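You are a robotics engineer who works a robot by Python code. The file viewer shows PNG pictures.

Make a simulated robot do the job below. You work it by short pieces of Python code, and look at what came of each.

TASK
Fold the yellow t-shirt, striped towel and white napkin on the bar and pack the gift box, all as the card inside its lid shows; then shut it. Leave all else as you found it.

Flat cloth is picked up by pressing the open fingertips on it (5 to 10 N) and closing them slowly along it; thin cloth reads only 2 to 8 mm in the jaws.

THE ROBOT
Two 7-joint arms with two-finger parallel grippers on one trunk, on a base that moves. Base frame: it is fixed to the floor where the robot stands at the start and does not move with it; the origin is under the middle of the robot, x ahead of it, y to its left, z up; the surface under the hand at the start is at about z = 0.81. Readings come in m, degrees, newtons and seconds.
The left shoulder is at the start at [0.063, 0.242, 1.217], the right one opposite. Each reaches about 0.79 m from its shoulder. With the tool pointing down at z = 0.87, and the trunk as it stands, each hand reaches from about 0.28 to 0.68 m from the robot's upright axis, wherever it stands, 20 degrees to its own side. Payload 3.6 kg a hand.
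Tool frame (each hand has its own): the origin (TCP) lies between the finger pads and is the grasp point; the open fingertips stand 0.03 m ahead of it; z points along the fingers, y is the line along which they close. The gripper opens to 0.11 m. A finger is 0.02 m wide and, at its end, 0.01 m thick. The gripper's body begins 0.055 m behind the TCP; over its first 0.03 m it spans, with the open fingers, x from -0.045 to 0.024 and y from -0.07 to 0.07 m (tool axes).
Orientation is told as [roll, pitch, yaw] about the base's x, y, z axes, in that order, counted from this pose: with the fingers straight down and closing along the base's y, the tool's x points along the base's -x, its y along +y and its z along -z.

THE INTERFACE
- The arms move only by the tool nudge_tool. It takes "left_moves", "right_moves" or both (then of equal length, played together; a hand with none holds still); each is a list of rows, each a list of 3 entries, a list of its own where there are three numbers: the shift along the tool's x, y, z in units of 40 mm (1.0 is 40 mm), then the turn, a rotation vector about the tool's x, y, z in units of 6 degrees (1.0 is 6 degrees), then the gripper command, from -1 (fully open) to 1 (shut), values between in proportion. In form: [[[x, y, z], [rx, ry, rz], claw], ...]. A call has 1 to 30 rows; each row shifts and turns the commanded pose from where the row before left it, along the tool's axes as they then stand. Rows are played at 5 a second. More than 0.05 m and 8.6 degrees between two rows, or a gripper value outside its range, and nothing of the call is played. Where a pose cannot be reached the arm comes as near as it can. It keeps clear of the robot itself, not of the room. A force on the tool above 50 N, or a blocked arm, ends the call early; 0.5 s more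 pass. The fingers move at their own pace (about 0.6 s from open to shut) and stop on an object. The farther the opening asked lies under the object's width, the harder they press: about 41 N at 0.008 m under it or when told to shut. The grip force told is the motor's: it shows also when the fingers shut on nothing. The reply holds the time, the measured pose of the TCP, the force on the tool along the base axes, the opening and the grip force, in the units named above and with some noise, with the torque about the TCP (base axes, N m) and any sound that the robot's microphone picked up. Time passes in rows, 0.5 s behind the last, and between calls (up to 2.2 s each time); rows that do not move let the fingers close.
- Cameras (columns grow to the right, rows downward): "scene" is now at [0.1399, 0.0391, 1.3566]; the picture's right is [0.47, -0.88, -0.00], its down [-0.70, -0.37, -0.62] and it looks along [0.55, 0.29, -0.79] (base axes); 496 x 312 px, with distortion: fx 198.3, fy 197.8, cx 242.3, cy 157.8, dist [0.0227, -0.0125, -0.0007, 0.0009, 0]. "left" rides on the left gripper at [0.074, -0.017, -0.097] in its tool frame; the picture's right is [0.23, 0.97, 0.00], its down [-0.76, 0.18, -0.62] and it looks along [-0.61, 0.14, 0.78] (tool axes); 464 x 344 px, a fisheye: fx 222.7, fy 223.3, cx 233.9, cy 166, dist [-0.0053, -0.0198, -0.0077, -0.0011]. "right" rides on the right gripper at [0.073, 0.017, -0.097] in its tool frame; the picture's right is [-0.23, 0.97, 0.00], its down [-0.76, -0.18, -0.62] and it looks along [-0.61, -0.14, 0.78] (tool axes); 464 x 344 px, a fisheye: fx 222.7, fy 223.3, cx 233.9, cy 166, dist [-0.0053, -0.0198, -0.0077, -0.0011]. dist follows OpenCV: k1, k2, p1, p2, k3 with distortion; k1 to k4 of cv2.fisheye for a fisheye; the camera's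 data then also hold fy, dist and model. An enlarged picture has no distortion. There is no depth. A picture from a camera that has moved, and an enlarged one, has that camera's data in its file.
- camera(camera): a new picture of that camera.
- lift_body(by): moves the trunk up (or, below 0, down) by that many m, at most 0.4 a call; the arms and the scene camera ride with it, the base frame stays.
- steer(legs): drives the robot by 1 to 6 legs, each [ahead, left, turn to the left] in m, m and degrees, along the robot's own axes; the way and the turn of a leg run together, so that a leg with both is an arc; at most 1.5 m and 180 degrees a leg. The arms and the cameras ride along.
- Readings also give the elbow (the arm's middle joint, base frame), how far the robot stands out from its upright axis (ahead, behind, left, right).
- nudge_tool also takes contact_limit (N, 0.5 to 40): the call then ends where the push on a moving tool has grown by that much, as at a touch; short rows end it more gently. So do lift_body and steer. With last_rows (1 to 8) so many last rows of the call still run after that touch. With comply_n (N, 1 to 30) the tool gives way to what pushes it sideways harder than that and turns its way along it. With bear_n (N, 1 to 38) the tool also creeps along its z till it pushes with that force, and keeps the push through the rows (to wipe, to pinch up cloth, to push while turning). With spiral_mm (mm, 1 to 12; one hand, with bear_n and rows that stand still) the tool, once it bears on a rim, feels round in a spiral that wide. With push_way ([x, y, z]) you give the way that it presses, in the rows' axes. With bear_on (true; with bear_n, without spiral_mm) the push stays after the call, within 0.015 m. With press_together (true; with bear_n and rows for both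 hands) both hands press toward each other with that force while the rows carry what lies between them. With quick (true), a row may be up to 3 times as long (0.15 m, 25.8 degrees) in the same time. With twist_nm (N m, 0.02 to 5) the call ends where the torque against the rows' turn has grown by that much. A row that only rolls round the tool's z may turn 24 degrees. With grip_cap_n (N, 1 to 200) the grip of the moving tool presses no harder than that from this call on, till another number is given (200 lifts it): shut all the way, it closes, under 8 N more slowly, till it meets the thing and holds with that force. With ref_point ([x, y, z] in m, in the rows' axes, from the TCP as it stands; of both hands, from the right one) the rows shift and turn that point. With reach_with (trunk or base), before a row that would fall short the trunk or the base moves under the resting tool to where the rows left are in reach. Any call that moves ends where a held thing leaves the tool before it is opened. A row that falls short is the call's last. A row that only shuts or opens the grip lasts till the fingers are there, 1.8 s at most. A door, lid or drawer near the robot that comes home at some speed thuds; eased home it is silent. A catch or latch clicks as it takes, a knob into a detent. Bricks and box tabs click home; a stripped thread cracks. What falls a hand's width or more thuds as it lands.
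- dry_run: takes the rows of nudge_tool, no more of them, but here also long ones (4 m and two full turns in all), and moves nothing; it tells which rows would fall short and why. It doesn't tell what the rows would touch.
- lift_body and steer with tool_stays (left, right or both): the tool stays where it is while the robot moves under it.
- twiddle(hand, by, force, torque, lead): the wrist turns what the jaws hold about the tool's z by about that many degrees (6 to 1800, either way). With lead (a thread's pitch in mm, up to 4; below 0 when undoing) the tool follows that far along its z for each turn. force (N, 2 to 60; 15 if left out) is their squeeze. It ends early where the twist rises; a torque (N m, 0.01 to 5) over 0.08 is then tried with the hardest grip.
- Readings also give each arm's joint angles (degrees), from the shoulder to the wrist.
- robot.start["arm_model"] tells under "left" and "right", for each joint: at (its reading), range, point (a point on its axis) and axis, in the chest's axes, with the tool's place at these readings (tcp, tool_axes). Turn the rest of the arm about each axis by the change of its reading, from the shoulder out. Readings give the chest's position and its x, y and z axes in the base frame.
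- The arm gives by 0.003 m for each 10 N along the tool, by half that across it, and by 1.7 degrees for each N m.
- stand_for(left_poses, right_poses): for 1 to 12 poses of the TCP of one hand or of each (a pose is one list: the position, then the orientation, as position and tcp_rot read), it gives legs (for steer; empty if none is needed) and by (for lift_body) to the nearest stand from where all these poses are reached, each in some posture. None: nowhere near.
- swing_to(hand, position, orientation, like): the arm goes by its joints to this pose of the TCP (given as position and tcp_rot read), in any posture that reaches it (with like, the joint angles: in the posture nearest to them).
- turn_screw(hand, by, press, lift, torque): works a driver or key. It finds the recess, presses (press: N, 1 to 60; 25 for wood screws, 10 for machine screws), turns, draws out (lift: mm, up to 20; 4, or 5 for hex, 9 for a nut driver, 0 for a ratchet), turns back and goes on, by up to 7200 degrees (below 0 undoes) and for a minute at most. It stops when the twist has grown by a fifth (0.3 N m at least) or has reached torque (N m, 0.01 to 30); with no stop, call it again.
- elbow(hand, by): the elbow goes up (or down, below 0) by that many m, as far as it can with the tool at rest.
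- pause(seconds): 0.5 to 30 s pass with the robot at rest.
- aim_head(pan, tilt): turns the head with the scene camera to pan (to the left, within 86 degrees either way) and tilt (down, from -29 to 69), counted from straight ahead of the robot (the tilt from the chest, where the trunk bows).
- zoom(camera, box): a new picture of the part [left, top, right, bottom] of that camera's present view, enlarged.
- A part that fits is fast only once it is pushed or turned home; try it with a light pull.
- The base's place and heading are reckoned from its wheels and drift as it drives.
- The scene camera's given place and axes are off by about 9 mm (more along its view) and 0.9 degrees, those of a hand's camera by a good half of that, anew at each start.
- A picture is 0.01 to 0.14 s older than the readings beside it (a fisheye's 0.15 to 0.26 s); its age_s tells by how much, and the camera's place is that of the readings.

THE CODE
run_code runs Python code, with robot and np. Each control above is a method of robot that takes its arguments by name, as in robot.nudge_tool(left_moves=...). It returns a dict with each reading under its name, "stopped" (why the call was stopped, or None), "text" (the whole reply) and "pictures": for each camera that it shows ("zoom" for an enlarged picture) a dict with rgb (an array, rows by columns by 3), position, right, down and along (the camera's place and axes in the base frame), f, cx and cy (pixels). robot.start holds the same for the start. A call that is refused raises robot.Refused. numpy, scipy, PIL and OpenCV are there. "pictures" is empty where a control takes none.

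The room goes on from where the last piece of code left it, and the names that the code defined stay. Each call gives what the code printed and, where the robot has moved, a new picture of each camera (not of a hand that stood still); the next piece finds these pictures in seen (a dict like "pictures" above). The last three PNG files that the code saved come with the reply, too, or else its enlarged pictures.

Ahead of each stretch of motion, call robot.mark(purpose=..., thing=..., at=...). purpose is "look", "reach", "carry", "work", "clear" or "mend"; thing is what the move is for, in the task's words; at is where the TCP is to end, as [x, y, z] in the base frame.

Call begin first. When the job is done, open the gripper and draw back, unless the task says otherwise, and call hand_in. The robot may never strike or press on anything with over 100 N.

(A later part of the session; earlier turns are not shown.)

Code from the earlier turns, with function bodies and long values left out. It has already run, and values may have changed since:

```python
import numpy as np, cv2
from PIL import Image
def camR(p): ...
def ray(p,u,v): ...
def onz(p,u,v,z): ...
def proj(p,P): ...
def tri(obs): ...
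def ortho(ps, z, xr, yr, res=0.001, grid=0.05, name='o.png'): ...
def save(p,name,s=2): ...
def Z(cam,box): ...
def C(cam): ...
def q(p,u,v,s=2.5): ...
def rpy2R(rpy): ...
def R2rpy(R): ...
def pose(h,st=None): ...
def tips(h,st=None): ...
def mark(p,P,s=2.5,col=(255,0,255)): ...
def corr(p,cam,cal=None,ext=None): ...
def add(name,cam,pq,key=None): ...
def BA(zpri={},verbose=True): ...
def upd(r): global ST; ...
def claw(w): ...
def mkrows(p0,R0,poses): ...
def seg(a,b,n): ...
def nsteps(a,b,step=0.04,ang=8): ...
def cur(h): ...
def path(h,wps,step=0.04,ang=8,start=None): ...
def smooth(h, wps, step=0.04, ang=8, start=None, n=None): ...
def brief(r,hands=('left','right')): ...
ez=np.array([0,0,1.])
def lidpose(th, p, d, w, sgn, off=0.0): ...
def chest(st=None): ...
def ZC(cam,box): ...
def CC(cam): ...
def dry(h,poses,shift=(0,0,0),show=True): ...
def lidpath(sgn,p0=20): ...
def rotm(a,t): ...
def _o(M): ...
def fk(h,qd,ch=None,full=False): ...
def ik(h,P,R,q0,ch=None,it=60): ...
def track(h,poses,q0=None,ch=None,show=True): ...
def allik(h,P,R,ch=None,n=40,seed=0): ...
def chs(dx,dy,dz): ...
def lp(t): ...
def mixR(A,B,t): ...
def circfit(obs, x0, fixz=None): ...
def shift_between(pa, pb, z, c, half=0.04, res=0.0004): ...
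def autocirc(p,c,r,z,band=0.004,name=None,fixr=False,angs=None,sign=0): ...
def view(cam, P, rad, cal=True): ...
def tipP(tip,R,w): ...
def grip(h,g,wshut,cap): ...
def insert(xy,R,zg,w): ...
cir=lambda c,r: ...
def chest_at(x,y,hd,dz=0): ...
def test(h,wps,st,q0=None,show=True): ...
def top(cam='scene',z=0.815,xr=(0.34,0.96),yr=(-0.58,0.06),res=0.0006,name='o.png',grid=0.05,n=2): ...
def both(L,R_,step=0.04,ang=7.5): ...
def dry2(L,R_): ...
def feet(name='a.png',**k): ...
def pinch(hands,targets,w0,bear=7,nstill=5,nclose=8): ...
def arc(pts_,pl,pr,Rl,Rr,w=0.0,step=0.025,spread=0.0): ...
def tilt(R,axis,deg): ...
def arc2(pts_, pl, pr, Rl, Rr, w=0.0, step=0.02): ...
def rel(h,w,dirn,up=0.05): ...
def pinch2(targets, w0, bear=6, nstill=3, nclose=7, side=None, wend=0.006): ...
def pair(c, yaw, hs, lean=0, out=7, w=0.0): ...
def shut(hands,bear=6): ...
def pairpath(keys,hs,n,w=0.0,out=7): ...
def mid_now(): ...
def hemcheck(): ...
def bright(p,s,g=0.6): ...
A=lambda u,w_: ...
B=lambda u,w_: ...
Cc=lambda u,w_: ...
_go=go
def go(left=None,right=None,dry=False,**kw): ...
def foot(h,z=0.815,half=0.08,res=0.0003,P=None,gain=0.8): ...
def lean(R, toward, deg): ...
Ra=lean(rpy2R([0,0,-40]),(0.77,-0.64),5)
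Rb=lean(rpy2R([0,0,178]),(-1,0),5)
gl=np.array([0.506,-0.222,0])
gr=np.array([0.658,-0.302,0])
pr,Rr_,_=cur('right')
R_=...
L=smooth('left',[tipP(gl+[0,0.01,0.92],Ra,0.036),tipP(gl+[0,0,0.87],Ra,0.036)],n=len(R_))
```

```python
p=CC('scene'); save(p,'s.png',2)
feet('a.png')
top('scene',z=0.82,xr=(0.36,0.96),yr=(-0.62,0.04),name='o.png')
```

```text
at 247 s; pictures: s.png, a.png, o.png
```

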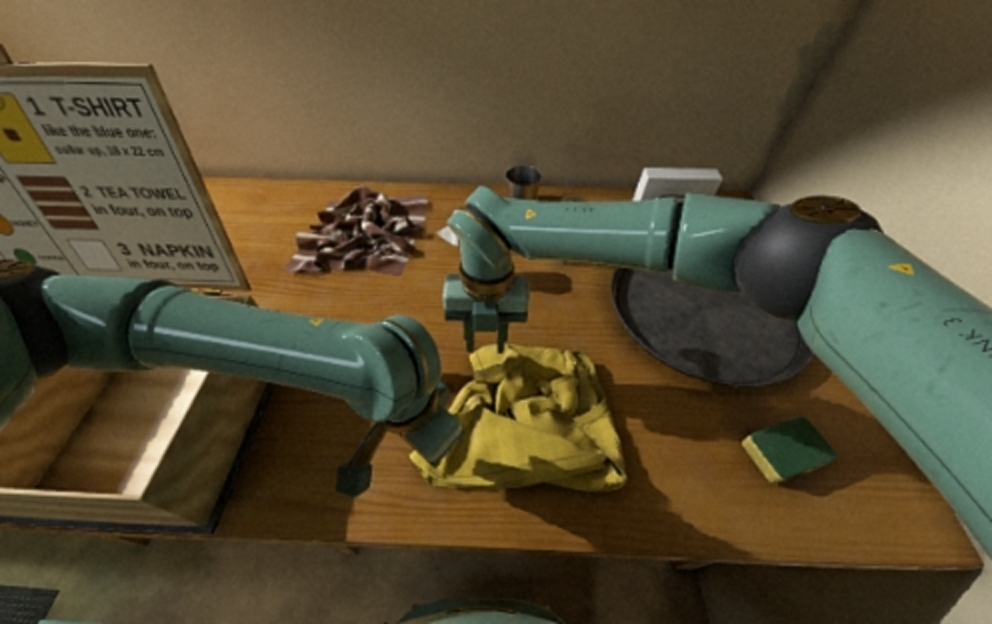

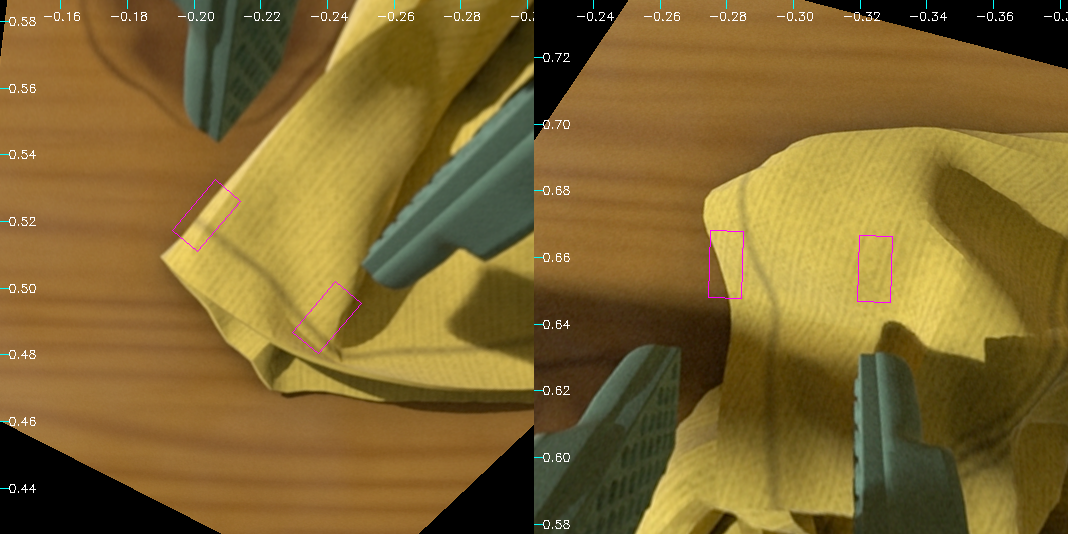

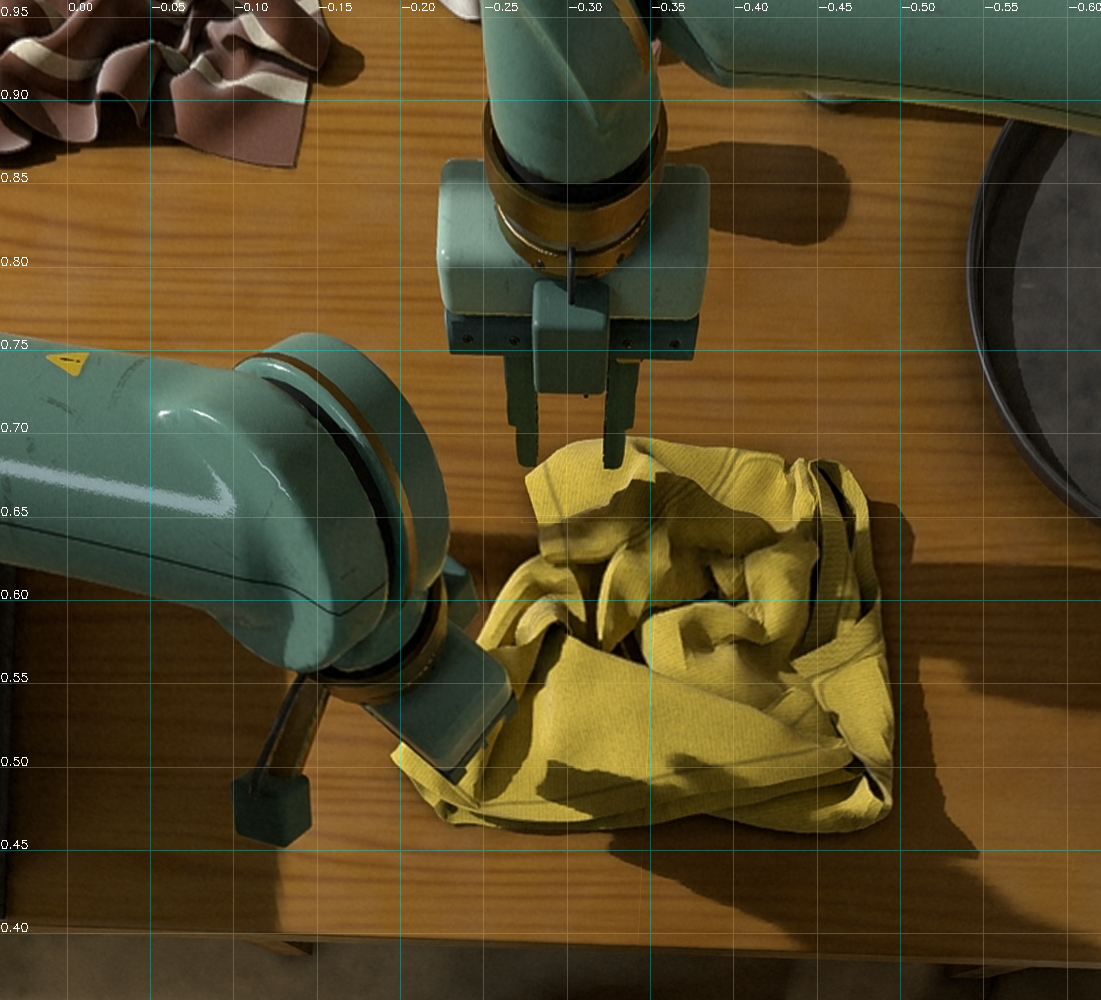

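```python
gl=np.array([0.506,-0.2245]); gr=np.array([0.665,-0.308])
robot.mark(purpose='mend',thing='yellow t-shirt',at=[0.506,-0.2245,0.85])
Lw=[tipP([*gl,0.84],Ra,0.036),tipP([*gl,0.826],Ra,0.036)]; Rw=[tipP([*gr,0.84],Rb,0.036),tipP([*gr,0.826],Rb,0.036)]
L,R_=both(Lw,Rw,step=0.02)
r=go(left=L,right=R_)
r=pinch2(dict(left=tipP([*gl,0.822],Ra,0.036)[:2],right=tipP([*gr,0.822],Rb,0.036)[:2]),0.036,bear=7)
print(r['stopped'])
```

```text
t 248.7 stopped: None
  left [0.5039, -0.2221, 0.8552] [0.1, -5.2, -40.2] F [-0.2, 0.0, 0.3] w 0.0347 g 0.1 J [69.3, 29.1, -101.2, 119.3, 81.3, -94.1, 84.1] el [0.4921, 0.072, 1.103]
  right [0.6677, -0.3086, 0.8556] [0.0, -5.0, 178.2] F [0.4, 0.2, 0.3] w 0.0347 g 0.1 J [80.3, 4.8, -102.9, 64.6, -119.3, 86.6, 37.8] el [0.5341, -0.536, 1.1449]
  > left joints allow a turn about the tool's z of: [260.0, -90.0]
  > right joints allow a turn about the tool's z of: [150.0, -210.0]
t 256.9 stopped: None
  left [0.504, -0.2242, 0.8423] [-0.4, -5.3, -40.1] F [-0.7, -0.3, 6.8] w 0.0049 g 6.0 J [67.6, 28.8, -101.3, 117.2, 79.3, -92.3, 82.3] el [0.4881, 0.0708, 1.095]
  right [0.6667, -0.3075, 0.8461] [0.2, -4.7, 177.5] F [1.1, -0.8, 6.4] w 0.0032 g 41.3 J [79.2, 4.1, -103.2, 63.2, -119.8, 85.7, 38.6] el [0.5319, -0.532, 1.1388]
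  > left joints allow a turn about the tool's z of: [260.0, -90.0]
  > right joints allow a turn about the tool's z of: [150.0, -210.0]
None
at 257 s; pictures: scene, right, left
```

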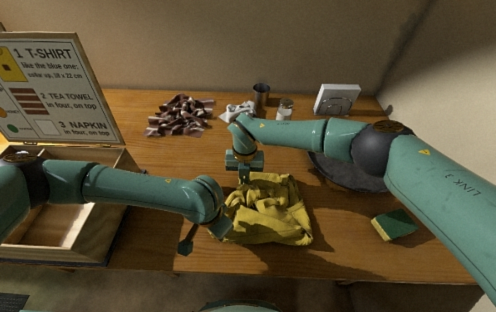

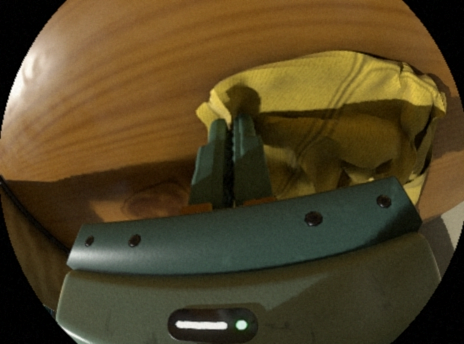

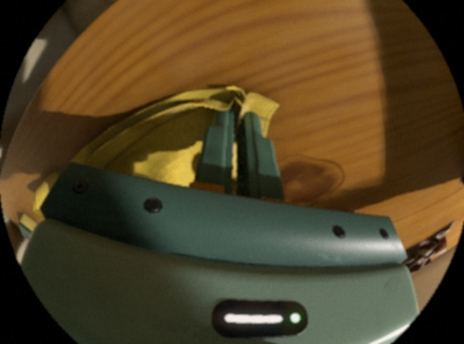

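```python
RL=rpy2R([0,0,-90]); RR=rpy2R([0,0,90]); X=np.array([1.,0,0]); Y=np.array([0,1.,0])
def LP(x,y,z,t=0,w=0.0): return tipP([x,y,z],lean(RL,X,t),w)
def RP(x,y,z,t=0,w=0.0): return tipP([x,y,z],lean(RR,X,t),w)
l1=tipP([0.51,-0.19,0.93],rpy2R([0,0,-55]),0); r1=tipP([0.63,-0.35,0.98],rpy2R([0,0,150]),0)
for name,Lw,Rw in [
 ('high',[l1,LP(.56,-.10,1.10,20),LP(.58,-.095,1.24,45)],[r1,RP(.57,-.42,1.18,20),RP(.58,-.43,1.33,45)]),
 ('high0',[l1,LP(.53,-.10,1.10,0),LP(.52,-.095,1.2,20)],[r1,RP(.54,-.42,1.18,0),RP(.52,-.43,1.29,20)]),
 ('edge',[l1,LP(.5,-.10,1.05,0),LP(.37,-.095,1.0,-20)],[r1,RP(.5,-.42,1.14,0),RP(.37,-.43,1.09,-20)]),
 ('far',[l1,LP(.55,-.10,1.0,0),LP(.765,-.095,.87,15),LP(.71,-.095,.89,30),LP(.635,-.095,.83,45)],[r1,RP(.56,-.42,1.08,0),RP(.81,-.43,.93,15),RP(.70,-.43,.96,30),RP(.545,-.43,.83,45)]),
 ]:
    L,R_=both(Lw,Rw); print(name,len(L),dry2(L,R_),'\n')
```

```text
every row is in reach
high 18 every row is in reach 

every row is in reach
high0 16 every row is in reach 

left hand would fall short: row 16, 17 (row 16: joint 4 at its end (1 is at the shoulder); short by 0.018 m and 2.0 degrees; the last pose is in reach with the trunk moved by 0.1 m; with reach_with the robot looks for a place from which the rows are in reach)
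edge 17 left hand would fall short: row 16, 17 (row 16: joint 4 at its end (1 is at the shoulder); short by 0.018 m and 2.0 degrees; the last pose is in reach with the trunk moved by 0.1 m; with reach_with the robot looks for a place from which the rows are in reach) 

right hand would fall short: row 27, 28, 29, 30 (row 27: joint 5, 7 at its end (1 is at the shoulder); short by 0.026 m and 2.0 degrees; another posture of the arm reaches the last pose; with reach_with the robot looks for a place from which the rows are in reach)
far 30 right hand would fall short: row 27, 28, 29, 30 (row 27: joint 5, 7 at its end (1 is at the shoulder); short by 0.026 m and 2.0 degrees; another posture of the arm reaches the last pose; with reach_with the robot looks for a place from which the rows are in reach)
at 257 s; pictures: scene
```

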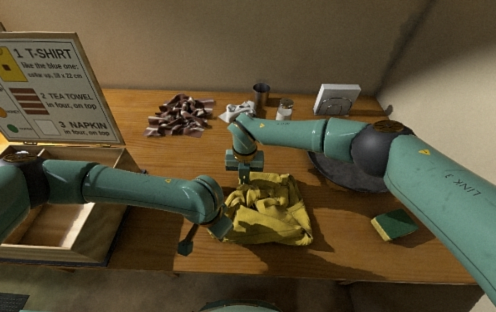

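```python
robot.mark(purpose='work',thing='yellow t-shirt',at=[0.5,-0.095,1.2])
p0,R0,_=cur('left'); p1,R1,_=cur('right')
Lw=[(p0+ez*0.02,R0,0.0),l1,LP(.52,-.11,1.09,0),LP(.50,-.097,1.2,15)]
Rw=[(p1+ez*0.02,R1,0.0),r1,RP(.53,-.41,1.17,0),RP(.50,-.425,1.29,15)]
L,R_=both(Lw,Rw,step=0.03); print(dry2(L,R_))
r=go(left=L,right=R_)
p=CC('scene'); save(p,'s.png',2)
```

```text
every row is in reach
every row is in reach
t 261.2 stopped: None
  left [0.492, -0.0988, 1.2275] [15.2, 0.3, -89.6] F [-0.2, -3.1, 0.5] w 0.0032 g 41.0 J [127.6, 53.8, -80.0, 137.3, 156.1, -122.3, 39.0] el [0.413, 0.1812, 1.3478]
  right [0.495, -0.4245, 1.3177] [-14.5, 0.1, 90.2] F [-0.5, 3.5, -1.0] w 0.0028 g 40.9 J [131.0, 35.2, -70.8, 118.3, -111.4, 137.4, 128.2] el [0.4502, -0.6951, 1.3978]
  > left joints allow a turn about the tool's z of: [220.0, -160.0]
  > right joints allow a turn about the tool's z of: [60.0, -300.0]
at 261 s; pictures: scene, right, left, s.png
```

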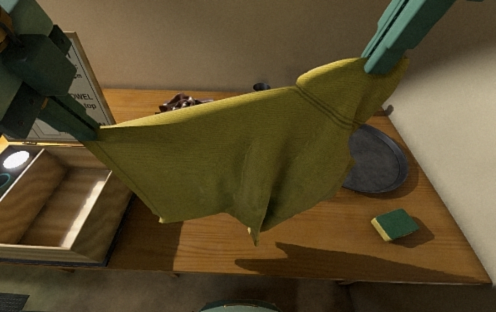

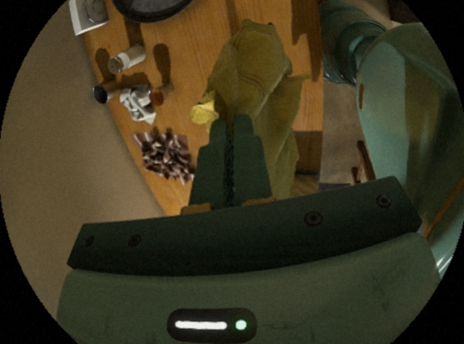

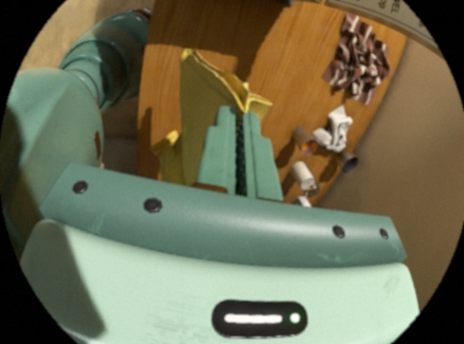

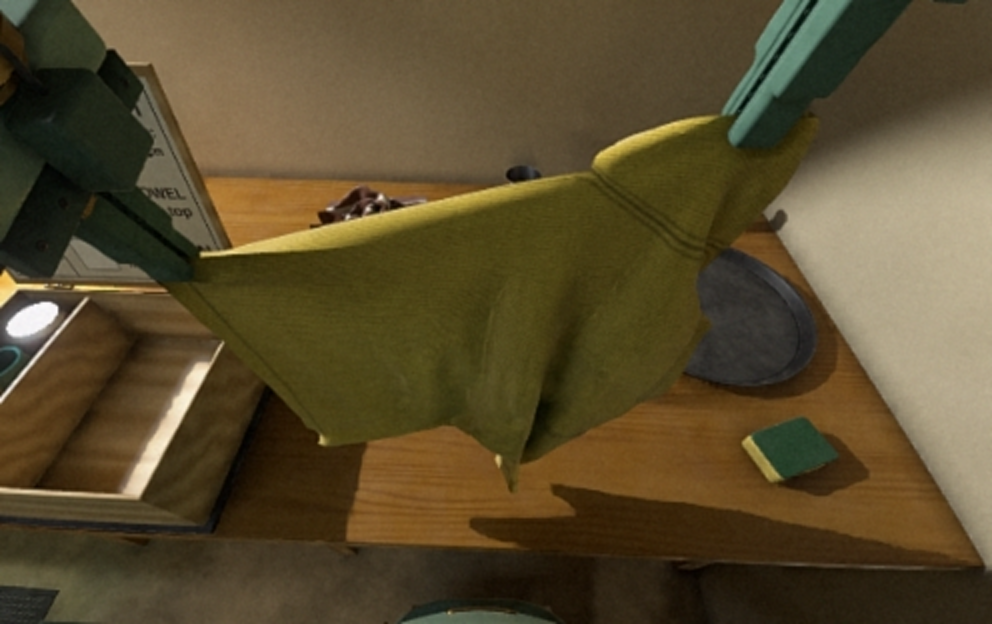

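```python
save(bright(ZC('scene',[130,100,400,270]),1,1.0) if False else ZC('scene',[130,100,400,270]),'a.png',1)
save(ZC('left',[120,20,330,200]),'b.png',1); save(ZC('right',[150,0,350,170]),'c.png',1)
for name,Lw,Rw in [
 ('e1',[LP(.43,-.097,1.17,0),LP(.385,-.097,1.08,-15),LP(.385,-.097,1.0,-20),LP(.5,-.097,.92,-10),LP(.70,-.097,.88,0),LP(.765,-.097,.87,10)],[RP(.43,-.425,1.25,0),RP(.385,-.425,1.15,-15),RP(.385,-.425,1.07,-20),RP(.55,-.425,.97,-10),RP(.77,-.425,.93,0),RP(.825,-.425,.93,15)]),
 ('e2',[LP(.43,-.097,1.17,0),LP(.37,-.097,1.08,-25),LP(.37,-.097,1.0,-30),LP(.5,-.097,.92,-10),LP(.70,-.097,.88,0),LP(.765,-.097,.87,10)],[RP(.43,-.425,1.25,0),RP(.37,-.425,1.15,-25),RP(.37,-.425,1.07,-30),RP(.55,-.425,.97,-10),RP(.77,-.425,.93,0),RP(.825,-.425,.93,15)]),
 ]:
    L,R_=both(Lw,Rw); print(name,len(L),dry2(L,R_),'\n')
```

```text
left hand would fall short: row 4, 5, 6, 7 (row 4: joint 4, 5 at its end (1 is at the shoulder); short by 0.029 m and 4.0 degrees; another posture of the arm reaches the last pose; with reach_with the robot looks for a place from which the rows are in reach)
e1 20 left hand would fall short: row 4, 5, 6, 7 (row 4: joint 4, 5 at its end (1 is at the shoulder); short by 0.029 m and 4.0 degrees; another posture of the arm reaches the last pose; with reach_with the robot looks for a place from which the rows are in reach) 

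left hand would fall short: row 4, 5 (row 4: joint 4, 5 at its end (1 is at the shoulder); short by 0.014 m and 3.0 degrees; another posture of the arm reaches the last pose; with reach_with the robot looks for a place from which the rows are in reach)
e2 21 left hand would fall short: row 4, 5 (row 4: joint 4, 5 at its end (1 is at the shoulder); short by 0.014 m and 3.0 degrees; another posture of the arm reaches the last pose; with reach_with the robot looks for a place from which the rows are in reach)
at 263 s; pictures: scene, a.png, b.png, c.png
```

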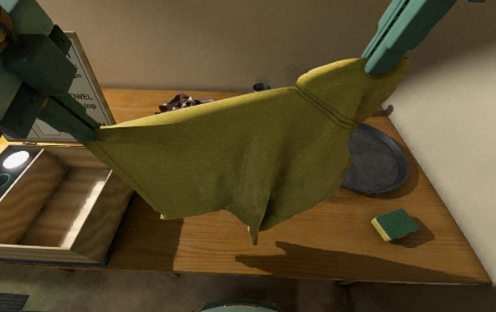

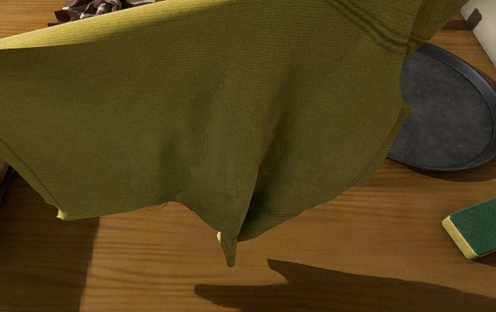

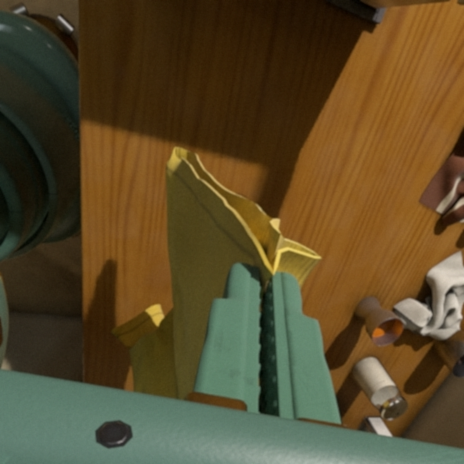

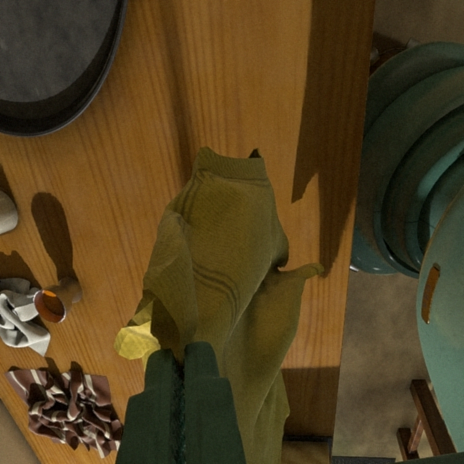

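```python
Lw=[LP(.415,-.097,1.19,-10),LP(.41,-.097,1.11,-25),LP(.52,-.097,1.03,-10),LP(.645,-.097,.925,0),LP(.73,-.097,.845,5)]
Rw=[RP(.37,-.422,1.28,-15),RP(.365,-.422,1.19,-25),RP(.52,-.422,1.10,-10),RP(.68,-.422,.985,0),RP(.785,-.422,.895,10)]
L,R_=both(Lw,Rw,step=0.025); print(len(L)); t=dry2(L,R_)
```

```text
30
left hand would fall short: row 3, 4, 5 (row 3: joint 1, 5 at its end (1 is at the shoulder); short by 0.016 m and 5.0 degrees; another posture of the arm reaches the last pose; with reach_with the robot looks for a place from which the rows are in reach)
at 263 s; pictures: scene
```

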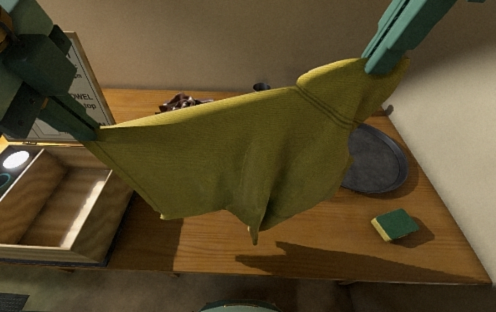

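```python
for l0,l1_ in [((.44,1.17,-10),(.42,1.10,-25)),((.45,1.16,-10),(.42,1.09,-20)),((.43,1.15,-15),(.415,1.09,-25)),((.45,1.17,0),(.43,1.09,-15))]:
    Lw=[LP(l0[0],-.097,l0[1],l0[2]),LP(l1_[0],-.097,l1_[1],l1_[2]),LP(.52,-.097,1.02,-10),LP(.645,-.097,.925,0),LP(.73,-.097,.845,5)]
    Rw=[RP(.39,-.420,l0[1]+.09,-15),RP(.36,-.420,l1_[1]+.09,-25),RP(.52,-.422,1.09,-10),RP(.68,-.422,.985,0),RP(.785,-.422,.895,10)]
    L,R_=both(Lw,Rw,step=0.026); print(len(L)); t=dry2(L,R_)
    print(' sep',np.round([np.linalg.norm(a[0]+a[1][:,2]*.03-b[0]-b[1][:,2]*.03) for a,b in zip(L,R_)][::2],3))
```

```text
28
left hand would fall short: row 4, 5 (row 4: joint 5 at its end (1 is at the shoulder); short by 0.011 m and 5.0 degrees; another posture of the arm reaches the last pose; with reach_with the robot looks for a place from which the rows are in reach)
 sep [0.337 0.338 0.338 0.337 0.336 0.334 0.334 0.334 0.333 0.333 0.333 0.333 0.333 0.333]
28
left hand would fall short: row 4, 5 (row 4: joint 5 at its end (1 is at the shoulder); short by 0.004 m and 2.0 degrees; another posture of the arm reaches the last pose; with reach_with the robot looks for a place from which the rows are in reach)
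 sep [0.338 0.339 0.34  0.338 0.336 0.334 0.334 0.333 0.333 0.333 0.333 0.333 0.333 0.333]
28
left hand would fall short: row 4, 5 (row 4: joint 5 at its end (1 is at the shoulder); short by 0.01 m and 4.0 degrees; another posture of the arm reaches the last pose; with reach_with the robot looks for a place from which the rows are in reach)
 sep [0.337 0.336 0.336 0.335 0.334 0.333 0.333 0.333 0.332 0.332 0.332 0.333 0.333 0.333]
28
every row is in reach
 sep [0.339 0.341 0.347 0.345 0.343 0.341 0.339 0.337 0.335 0.334 0.333 0.333 0.333 0.333]
at 263 s; pictures: scene
```

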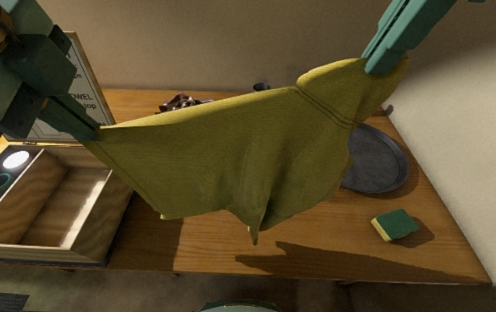

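```python
Lw=[LP(.45,-.097,1.17,0),LP(.43,-.097,1.09,-15),LP(.53,-.097,1.02,-10),LP(.645,-.097,.925,0),LP(.73,-.097,.845,5)]
Rw=[RP(.39,-.414,1.26,-15),RP(.362,-.412,1.175,-25),RP(.52,-.422,1.09,-10),RP(.68,-.423,.985,0),RP(.785,-.423,.895,10)]
L,R_=both(Lw,Rw,step=0.025); print(len(L)); t=dry2(L,R_)
print(' sep',np.round([np.linalg.norm(a[0]+a[1][:,2]*.03-b[0]-b[1][:,2]*.03) for a,b in zip(L,R_)][::2],3))
if 'every' in t:
    robot.mark(purpose='work',thing='yellow t-shirt',at=[0.73,-0.097,0.875])
    r=go(left=L,right=R_)
    p=CC('scene'); save(p,'s.png',2)
    top('scene',z=0.815,xr=(0.30,0.92),yr=(-0.62,0.04),name='o.png')
```

```text
29
every row is in reach
 sep [0.337 0.337 0.341 0.337 0.336 0.336 0.337 0.336 0.335 0.335 0.335 0.334 0.334 0.334 0.334]
t 268.9 stopped: None
  left [0.7271, -0.0977, 0.8743] [4.7, -0.2, -90.0] F [0.1, -2.1, 0.1] w 0.0032 g 40.9 J [76.7, 32.2, -91.0, 77.1, 97.6, -85.7, -17.0] el [0.5022, 0.087, 1.1429]
  right [0.7811, -0.4233, 0.9254] [-10.2, 0.0, 90.1] F [-1.0, 1.7, 0.0] w 0.0028 g 40.7 J [82.6, 18.3, -90.2, 64.3, -133.0, 87.5, 112.5] el [0.5311, -0.6091, 1.165]
  > left joints allow a turn about the tool's z of: [150.0, -190.0]
  > right joints allow a turn about the tool's z of: [70.0, -290.0]
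at 269 s; pictures: scene, right, left, s.png, o.png
```

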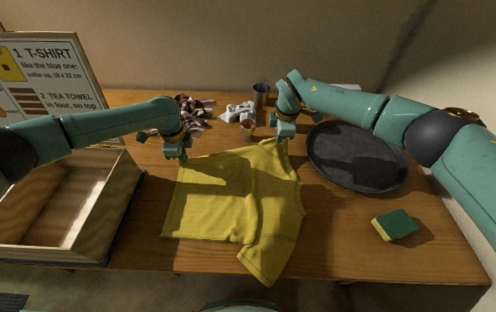

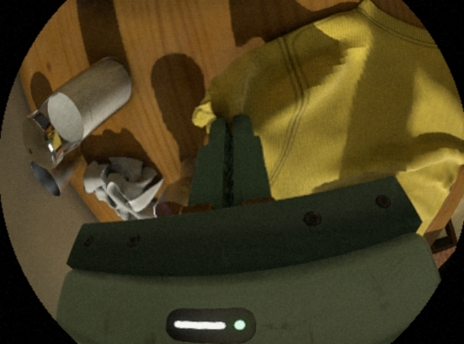

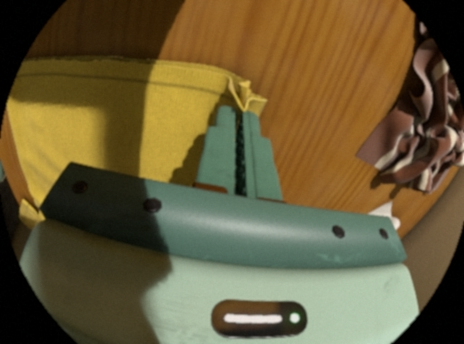

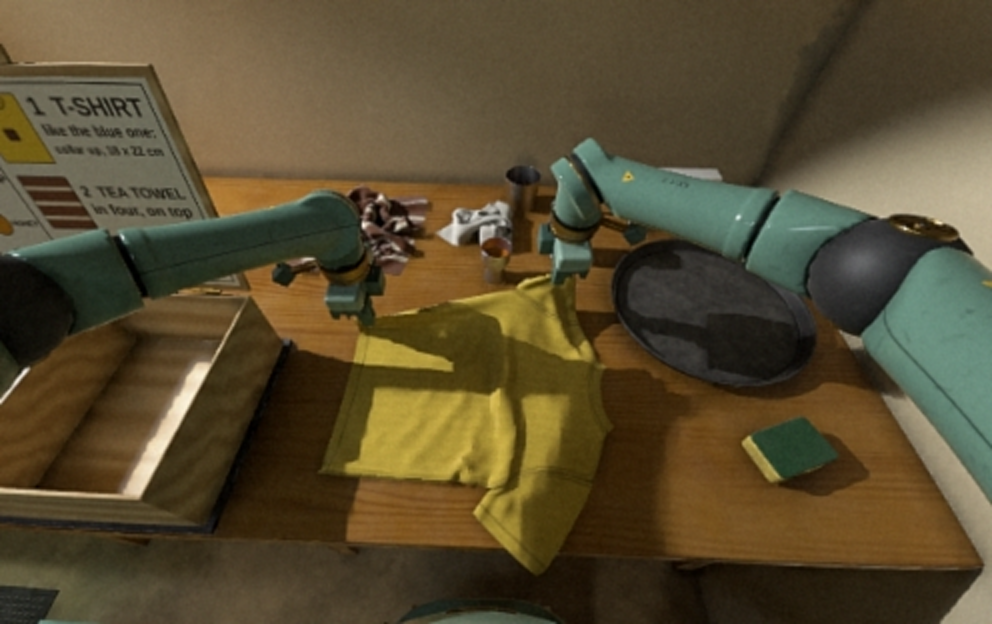

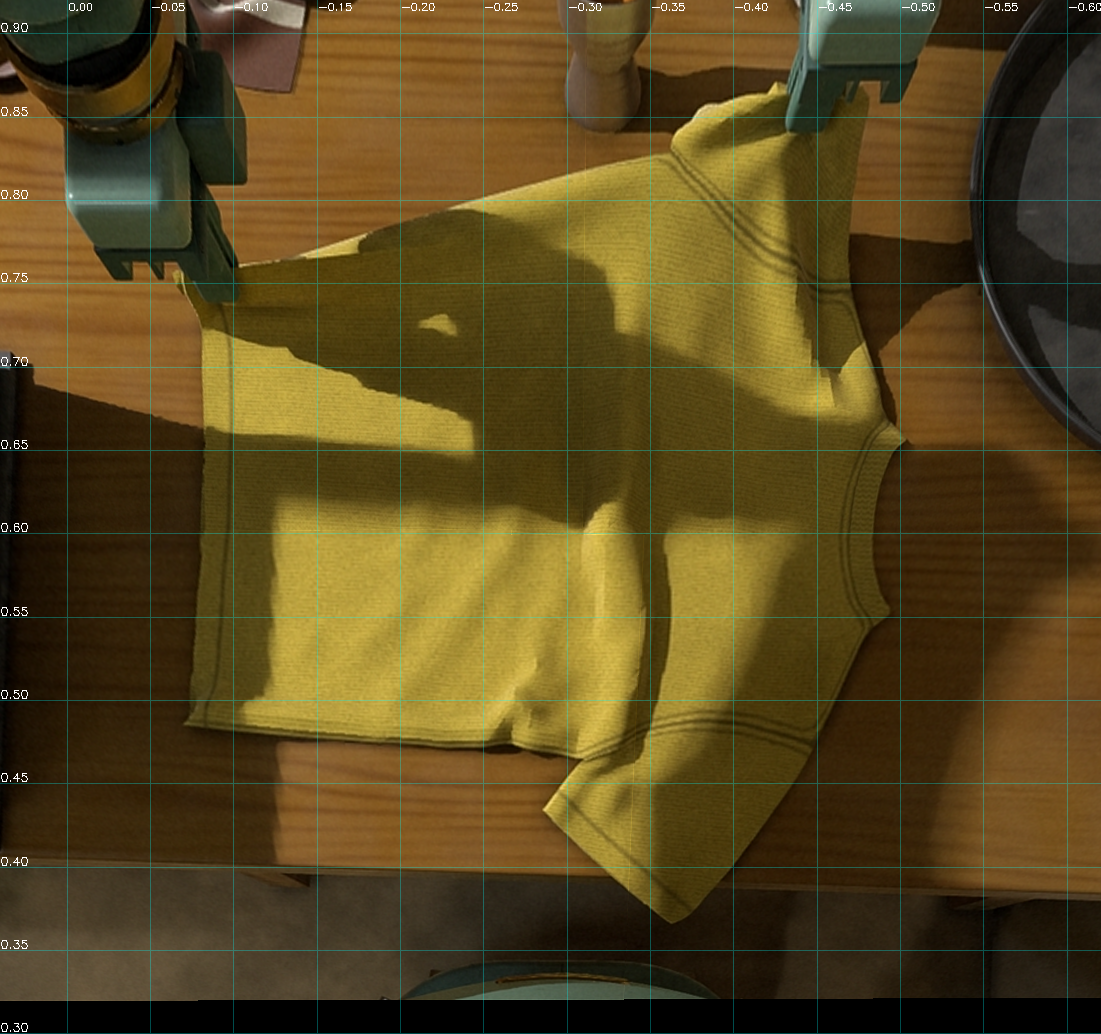

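```python
def HP(x,y,z,yaw,t,d,w=0.0): return tipP([x,y,z],lean(rpy2R([0,0,yaw]),d,t),w)
for yaw,t,d in [(60,40,(0.87,-0.5)),(60,30,(0.87,-0.5)),(70,35,(1,-0.2)),(75,40,(1,0)),(60,40,(1,0)),(90,35,(1,0))]:
    Lw=[HP(.725,-.097,.853,-92,18,X),HP(.71,-.096,.85,-94,32,(1,-.07)),HP(.694,-.095,.83,-94,48,(1,-.07)),HP(.685,-.094,.83,-94,48,(1,-.07)),HP(.63,-.09,.87,-94,40,(1,-.07))]
    Rw=[HP(.71,-.408,.905,(90*2+yaw)/3,18,d),HP(.65,-.396,.878,(90+2*yaw)/3,(18+t)/2,d),HP(.61,-.39,.832,yaw,t,d),HP(.59,-.38,.832,yaw,t,d),HP(.55,-.36,.87,yaw,t*.8,d)]
    L,R_=both(Lw,Rw,step=0.02); print(yaw,t,d,len(L)); tt=dry2(L,R_)
```

```text
60 40 (0.87, -0.5) 16
right hand would fall short: row 9, 10, 11, 12, 13 (row 9: joint 5, 7 at its end (1 is at the shoulder); short by 0.015 m and 3.0 degrees; another posture of the arm reaches the last pose; with reach_with the robot looks for a place from which the rows are in reach)
60 30 (0.87, -0.5) 16
right hand would fall short: row 10, 11, 12, 13 (row 10: joint 5, 7 at its end (1 is at the shoulder); short by 0.02 m and 3.0 degrees; another posture of the arm reaches the last pose; with reach_with the robot looks for a place from which the rows are in reach)
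70 35 (1, -0.2) 16
right hand would fall short: row 9, 10, 11, 12, 13 (row 9: joint 5, 7 at its end (1 is at the shoulder); short by 0.01 m and 2.0 degrees; another posture of the arm reaches the last pose; with reach_with the robot looks for a place from which the rows are in reach)
75 40 (1, 0) 16
right hand would fall short: row 9, 10, 11, 12, 13 (row 9: joint 5, 7 at its end (1 is at the shoulder); short by 0.019 m and 4.0 degrees; another posture of the arm reaches the last pose; with reach_with the robot looks for a place from which the rows are in reach)
60 40 (1, 0) 16
right hand would fall short: row 8, 9, 10, 11, 12, 13 (row 8: joint 5, 7 at its end (1 is at the shoulder); short by 0.01 m and 2.0 degrees; another posture of the arm reaches the last pose; with reach_with the robot looks for a place from which the rows are in reach)
90 35 (1, 0) 16
right hand would fall short: row 10, 11, 12, 13 (row 10: joint 5, 7 at its end (1 is at the shoulder); short by 0.017 m and 2.0 degrees; another posture of the arm reaches the last pose; with reach_with the robot looks for a place from which the rows are in reach)
at 269 s; pictures: scene
```

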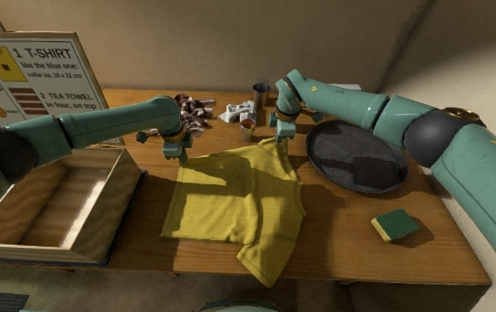

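```python
print([ (j['range']) for j in robot.start['arm_model']['right']['joints']] if 'joints' in robot.start['arm_model']['right'] else robot.start['arm_model']['right'])
import io,contextlib
def quiet(f,*a,**k):
    with contextlib.redirect_stdout(io.StringIO()): return f(*a,**k)
for yaw in (70,90,105):
  for t in (20,30,45):
    for d in [(1,-.4),(1,0),(1,.4)]:
        Rw=[HP(.71,-.408,.905,(90*2+yaw)/3,14,d),HP(.65,-.396,.878,(90+2*yaw)/3,(14+t)/2,d),HP(.61,-.39,.832,yaw,t,d),HP(.595,-.383,.832,yaw,t,d)]
        R_=smooth('right',Rw,0.02,7.5); tt=dry('right',R_,show=False); print(yaw,t,d,tt[:150])
```

```text
{'at': [123.69, 10.66, -97.03, 88.89, -97.99, 108.19, -137.99], 'range': [[-66.0, 170.0], [-23.0, 147.0], [-147.0, 147.0], [2.0, 144.0], [-164.0, 164.0], [-164.0, 164.0], [-172.0, 172.0]], 'point': [[0.0194, -0.1739, 0.0002], [0.0194, -0.2419, 0.0002], [0.0959, -0.2593, 0.0512], [0.2808, -0.2712, 0.1704], [0.3263, -0.1876, 0.1873], [0.3726, 0.0027, 0.1894], [0.3789, 0.0026, 0.1347]], 'axis': [[0.0, -1.0, -0.0002], [0.5552, 0.0002, -0.8317], [0.8174, -0.185, 0.5456], [-0.5322, 0.1202, 0.8381], [0.2363, 0.9716, 0.0107], [-0.5149, 0.6462, -0.5633], [0.1149, -0.0003, -0.9934]], 'slides': [False, False, False, False, False, False, False], 'tcp': [0.3944, 0.0026, 0.0006], 'tool_axes': [[-0.9934, 0.0051, -0.1149], [0.0051, 1.0, 0.0002], [0.1149, -0.0003, -0.9934]]}
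70 20 (1, -0.4) right hand would fall short: row 12 (row 12: joint 5, 7 at its end (1 is at the shoulder); short by 0.011 m and 1.0 degrees; another posture of the ar
70 20 (1, 0) right hand would fall short: row 11, 12 (row 11: joint 5, 7 at its end (1 is at the shoulder); short by 0.004 m and 1.0 degrees; another posture of th
70 20 (1, 0.4) every row is in reach
70 30 (1, -0.4) right hand would fall short: row 11, 12, 13 (row 11: joint 5, 7 at its end (1 is at the shoulder); short by 0.02 m and 3.0 degrees; another posture of
70 30 (1, 0) right hand would fall short: row 10, 11, 12, 13 (row 10: joint 5, 7 at its end (1 is at the shoulder); short by 0.009 m and 1.0 degrees; another postu
70 30 (1, 0.4) right hand would fall short: row 11, 12, 13 (row 11: joint 5, 7 at its end (1 is at the shoulder); short by 0.016 m and 3.0 degrees; another posture o
70 45 (1, -0.4) right hand would fall short: row 9, 10, 11, 12, 13 (row 9: joint 5, 7 at its end (1 is at the shoulder); short by 0.01 m and 3.0 degrees; another post
70 45 (1, 0) right hand would fall short: row 9, 10, 11, 12, 13 (row 9: joint 5, 7 at its end (1 is at the shoulder); short by 0.019 m and 5.0 degrees; another pos
70 45 (1, 0.4) right hand would fall short: row 9, 10, 11, 12, 13 (row 9: joint 5, 7 at its end (1 is at the shoulder); short by 0.01 m and 3.0 degrees; another post
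90 20 (1, -0.4) every row is in reach
90 20 (1, 0) every row is in reach
90 20 (1, 0.4) every row is in reach
90 30 (1, -0.4) right hand would fall short: row 13 (row 13: joint 5, 7 at its end (1 is at the shoulder); short by 0.019 m and 1.0 degrees; another posture of the ar
90 30 (1, 0) right hand would fall short: row 11, 12, 13 (row 11: joint 5, 7 at its end (1 is at the shoulder); short by 0.007 m and 1.0 degrees; another posture o
90 30 (1, 0.4) right hand would fall short: row 12, 13 (row 12: joint 5, 7 at its end (1 is at the shoulder); short by 0.017 m and 3.0 degrees; another posture of th
90 45 (1, -0.4) right hand would fall short: row 10, 11, 12, 13 (row 10: joint 5, 7 at its end (1 is at the shoulder); short by 0.01 m and 2.0 degrees; another postur
90 45 (1, 0) right hand would fall short: row 9, 10, 11, 12, 13 (row 9: joint 5, 7 at its end (1 is at the shoulder); short by 0.008 m and 2.0 degrees; another pos
90 45 (1, 0.4) right hand would fall short: row 9, 10, 11, 12, 13 (row 9: joint 5, 7 at its end (1 is at the shoulder); short by 0.004 m and 1.0 degrees; another pos
105 20 (1, -0.4) every row is in reach
105 20 (1, 0) every row is in reach
105 20 (1, 0.4) every row is in reach
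105 30 (1, -0.4) every row is in reach
105 30 (1, 0) right hand would fall short: row 12, 13 (row 12: joint 5, 7 at its end (1 is at the shoulder); short by 0.009 m and 2.0 degrees; another posture of th
105 30 (1, 0.4) right hand would fall short: row 12, 13 (row 12: joint 5, 7 at its end (1 is at the shoulder); short by 0.012 m and 2.0 degrees; another posture of th
105 45 (1, -0.4) right hand would fall short: row 11, 12 (row 11: joint 5, 7 at its end (1 is at the shoulder); short by 0.009 m and 2.0 degrees; another posture of th
105 45 (1, 0) right hand would fall short: row 10, 11, 12, 13 (row 10: joint 5, 7 at its end (1 is at the shoulder); short by 0.022 m and 5.0 degrees; another postu
105 45 (1, 0.4) right hand would fall short: row 10, 11, 12, 13 (row 10: joint 5, 7 at its end (1 is at the shoulder); short by 0.022 m and 5.0 degrees; another postu
at 269 s; pictures: scene
```

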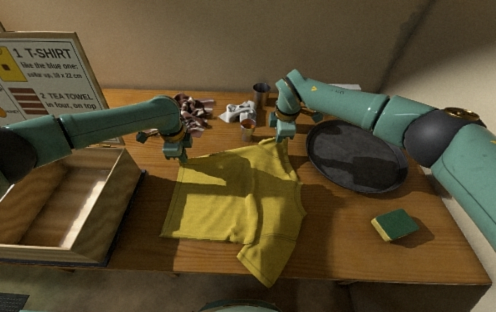

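```python
dL=(1,-.07); dR=(1,-.2)
Lw=[HP(.727,-.098,.856,-92,18,dL),HP(.712,-.097,.85,-94,32,dL),HP(.695,-.096,.83,-94,46,dL)]
Rw=[HP(.712,-.409,.905,89,14,dR),HP(.652,-.397,.878,87,18,dR),HP(.612,-.391,.832,85,22,dR)]
n=14
L=smooth('left',Lw,n=n); R_=smooth('right',Rw,n=n); t=dry2(L,R_)
if 'every' in t:
    robot.mark(purpose='work',thing='yellow t-shirt',at=[0.60,-0.39,0.86])
    r=go(left=L,right=R_)
    top('scene',z=0.82,xr=(0.33,0.85),yr=(-0.58,0.0),name='o.png')
```

```text
every row is in reach
t 272.4 stopped: None
  left [0.6734, -0.0947, 0.8499] [45.9, 0.2, -94.0] F [-0.2, -0.2, 0.3] w 0.0032 g 40.9 J [58.7, 47.6, -93.5, 110.0, 24.1, -70.4, 16.9] el [0.4222, 0.1569, 1.0921]
  right [0.6013, -0.3899, 0.8587] [-21.5, 2.3, 84.6] F [-0.7, -0.2, 0.7] w 0.0028 g 41.4 J [78.8, 25.2, -109.3, 110.2, -164.4, 92.6, 164.6] el [0.5121, -0.646, 1.138]
  > left joints allow a turn about the tool's z of: [230.0, -240.0]
  > right joints allow a turn about the tool's z of: [0.0, -360.0]
at 272 s; pictures: scene, right, left, o.png
```

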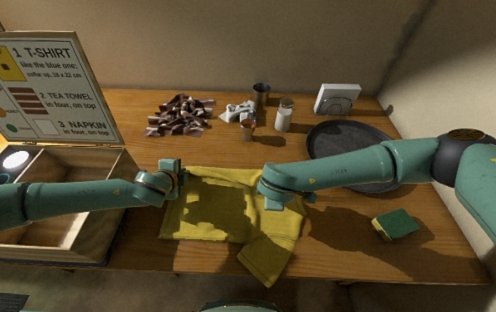

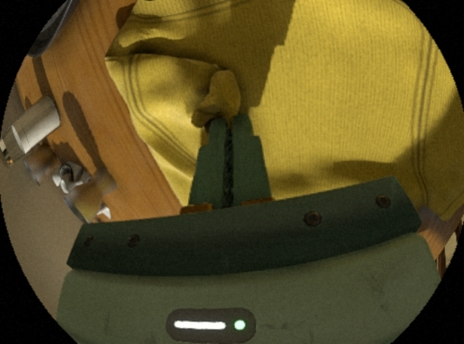

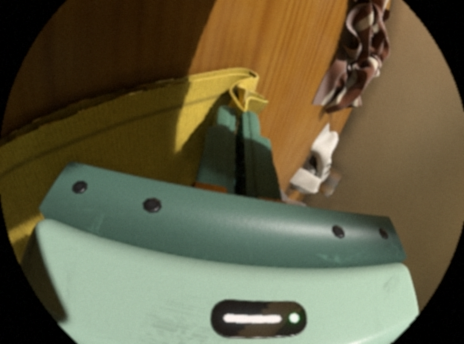

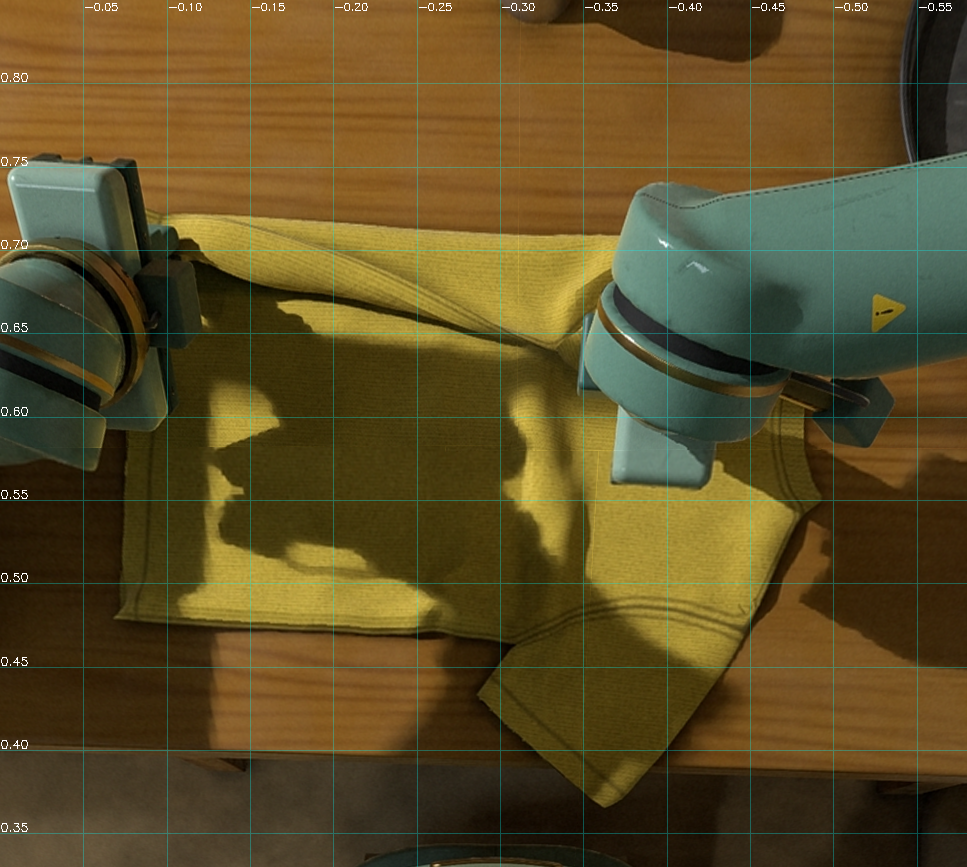

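```python
top('right',z=0.82,xr=(0.50,0.78),yr=(-0.56,-0.30),res=0.0004,name='a.png',grid=0.02)
save(view('left',[0.70,-0.09,0.83],0.05),'b.png',1)
```

```text
at 273 s; pictures: a.png, b.png
```

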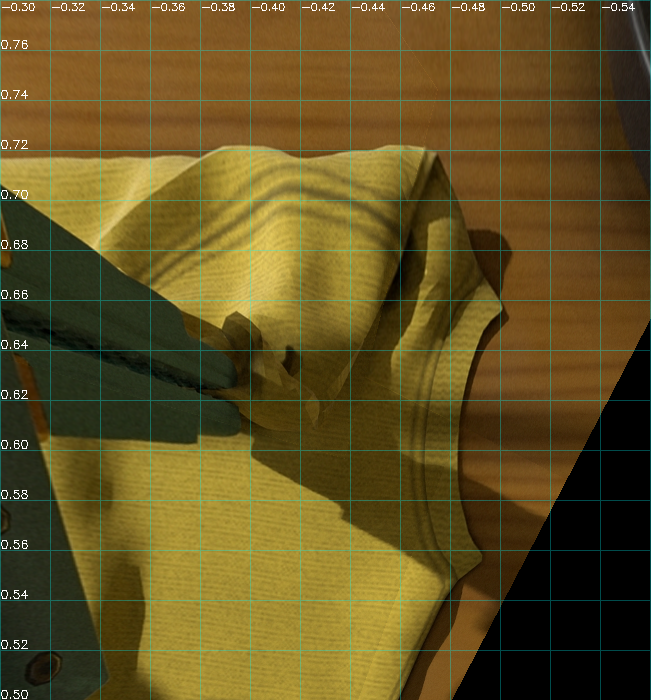

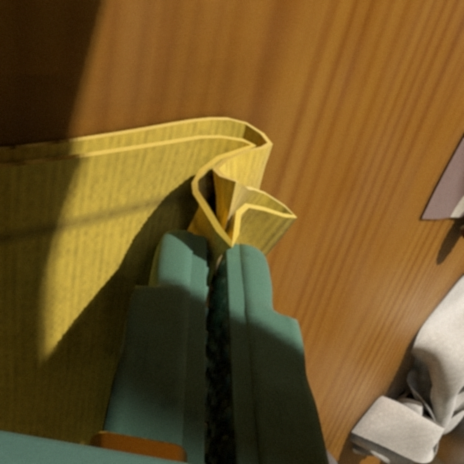

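```python
def openside(P,w,s):
    # open with the finger at tool y*s kept still
    p,R,w0=P; return (p-R[:,1]*s*(w-max(w0,0.003))/2,R,w)
a=HP(.688,-.0955,.83,-94,46,dL); b=HP(.589,-.392,.832,88,16,dR)
# left: inner finger is at tool -y ; right: inner finger is at tool +y
a2=openside(a,0.02,-1); b2=openside(b,0.022,+1)
sh=lambda P,d:(P[0]+np.array(d),P[1],P[2])
L=seg(cur('left'),a,2)+[a2,a2]; R_=seg(cur('right'),b,2)+[b2,b2]
Lw=[sh(a2,[-0.035,0.002,0.0]),sh(a2,[-0.065,0.004,0.008]),HP(.55,-.10,.875,-94,10,dL,0.036)]
Rw=[HP(.562,-.38,.832,90,10,dR,0.022),HP(.53,-.365,.842,88,3,dR,0.022),HP(.47,-.365,.875,70,-8,(1,-.5),0.036)]
n=11
L+=smooth('left',Lw,start=a2,n=n); R_+=smooth('right',Rw,start=b2,n=n); t=dry2(L,R_)
if 'every' in t:
    robot.mark(purpose='work',thing='yellow t-shirt',at=[0.47,-0.365,0.9])
    r=go(left=L,right=R_)
    top('scene',z=0.82,xr=(0.33,0.85),yr=(-0.58,0.0),name='o.png')
```

```text
every row is in reach
t 276.9 stopped: None
  left [0.5447, -0.0988, 0.9047] [10.3, 0.0, -94.2] F [0.0, 0.0, -0.2] w 0.0371 g 0.0 J [68.5, 52.9, -90.0, 129.2, 82.5, -97.1, 14.9] el [0.4269, 0.1771, 1.1371]
  right [0.4734, -0.3656, 0.9049] [7.6, -1.1, 69.9] F [0.7, 0.3, 0.1] w 0.0367 g 0.1 J [71.2, 29.5, -93.8, 123.5, -142.3, 102.1, 172.5] el [0.4932, -0.6659, 1.1131]
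  > left joints allow a turn about the tool's z of: [190.0, -150.0]
  > right joints allow a turn about the tool's z of: [20.0, -360.0]
at 277 s; pictures: scene, right, left, o.png
```

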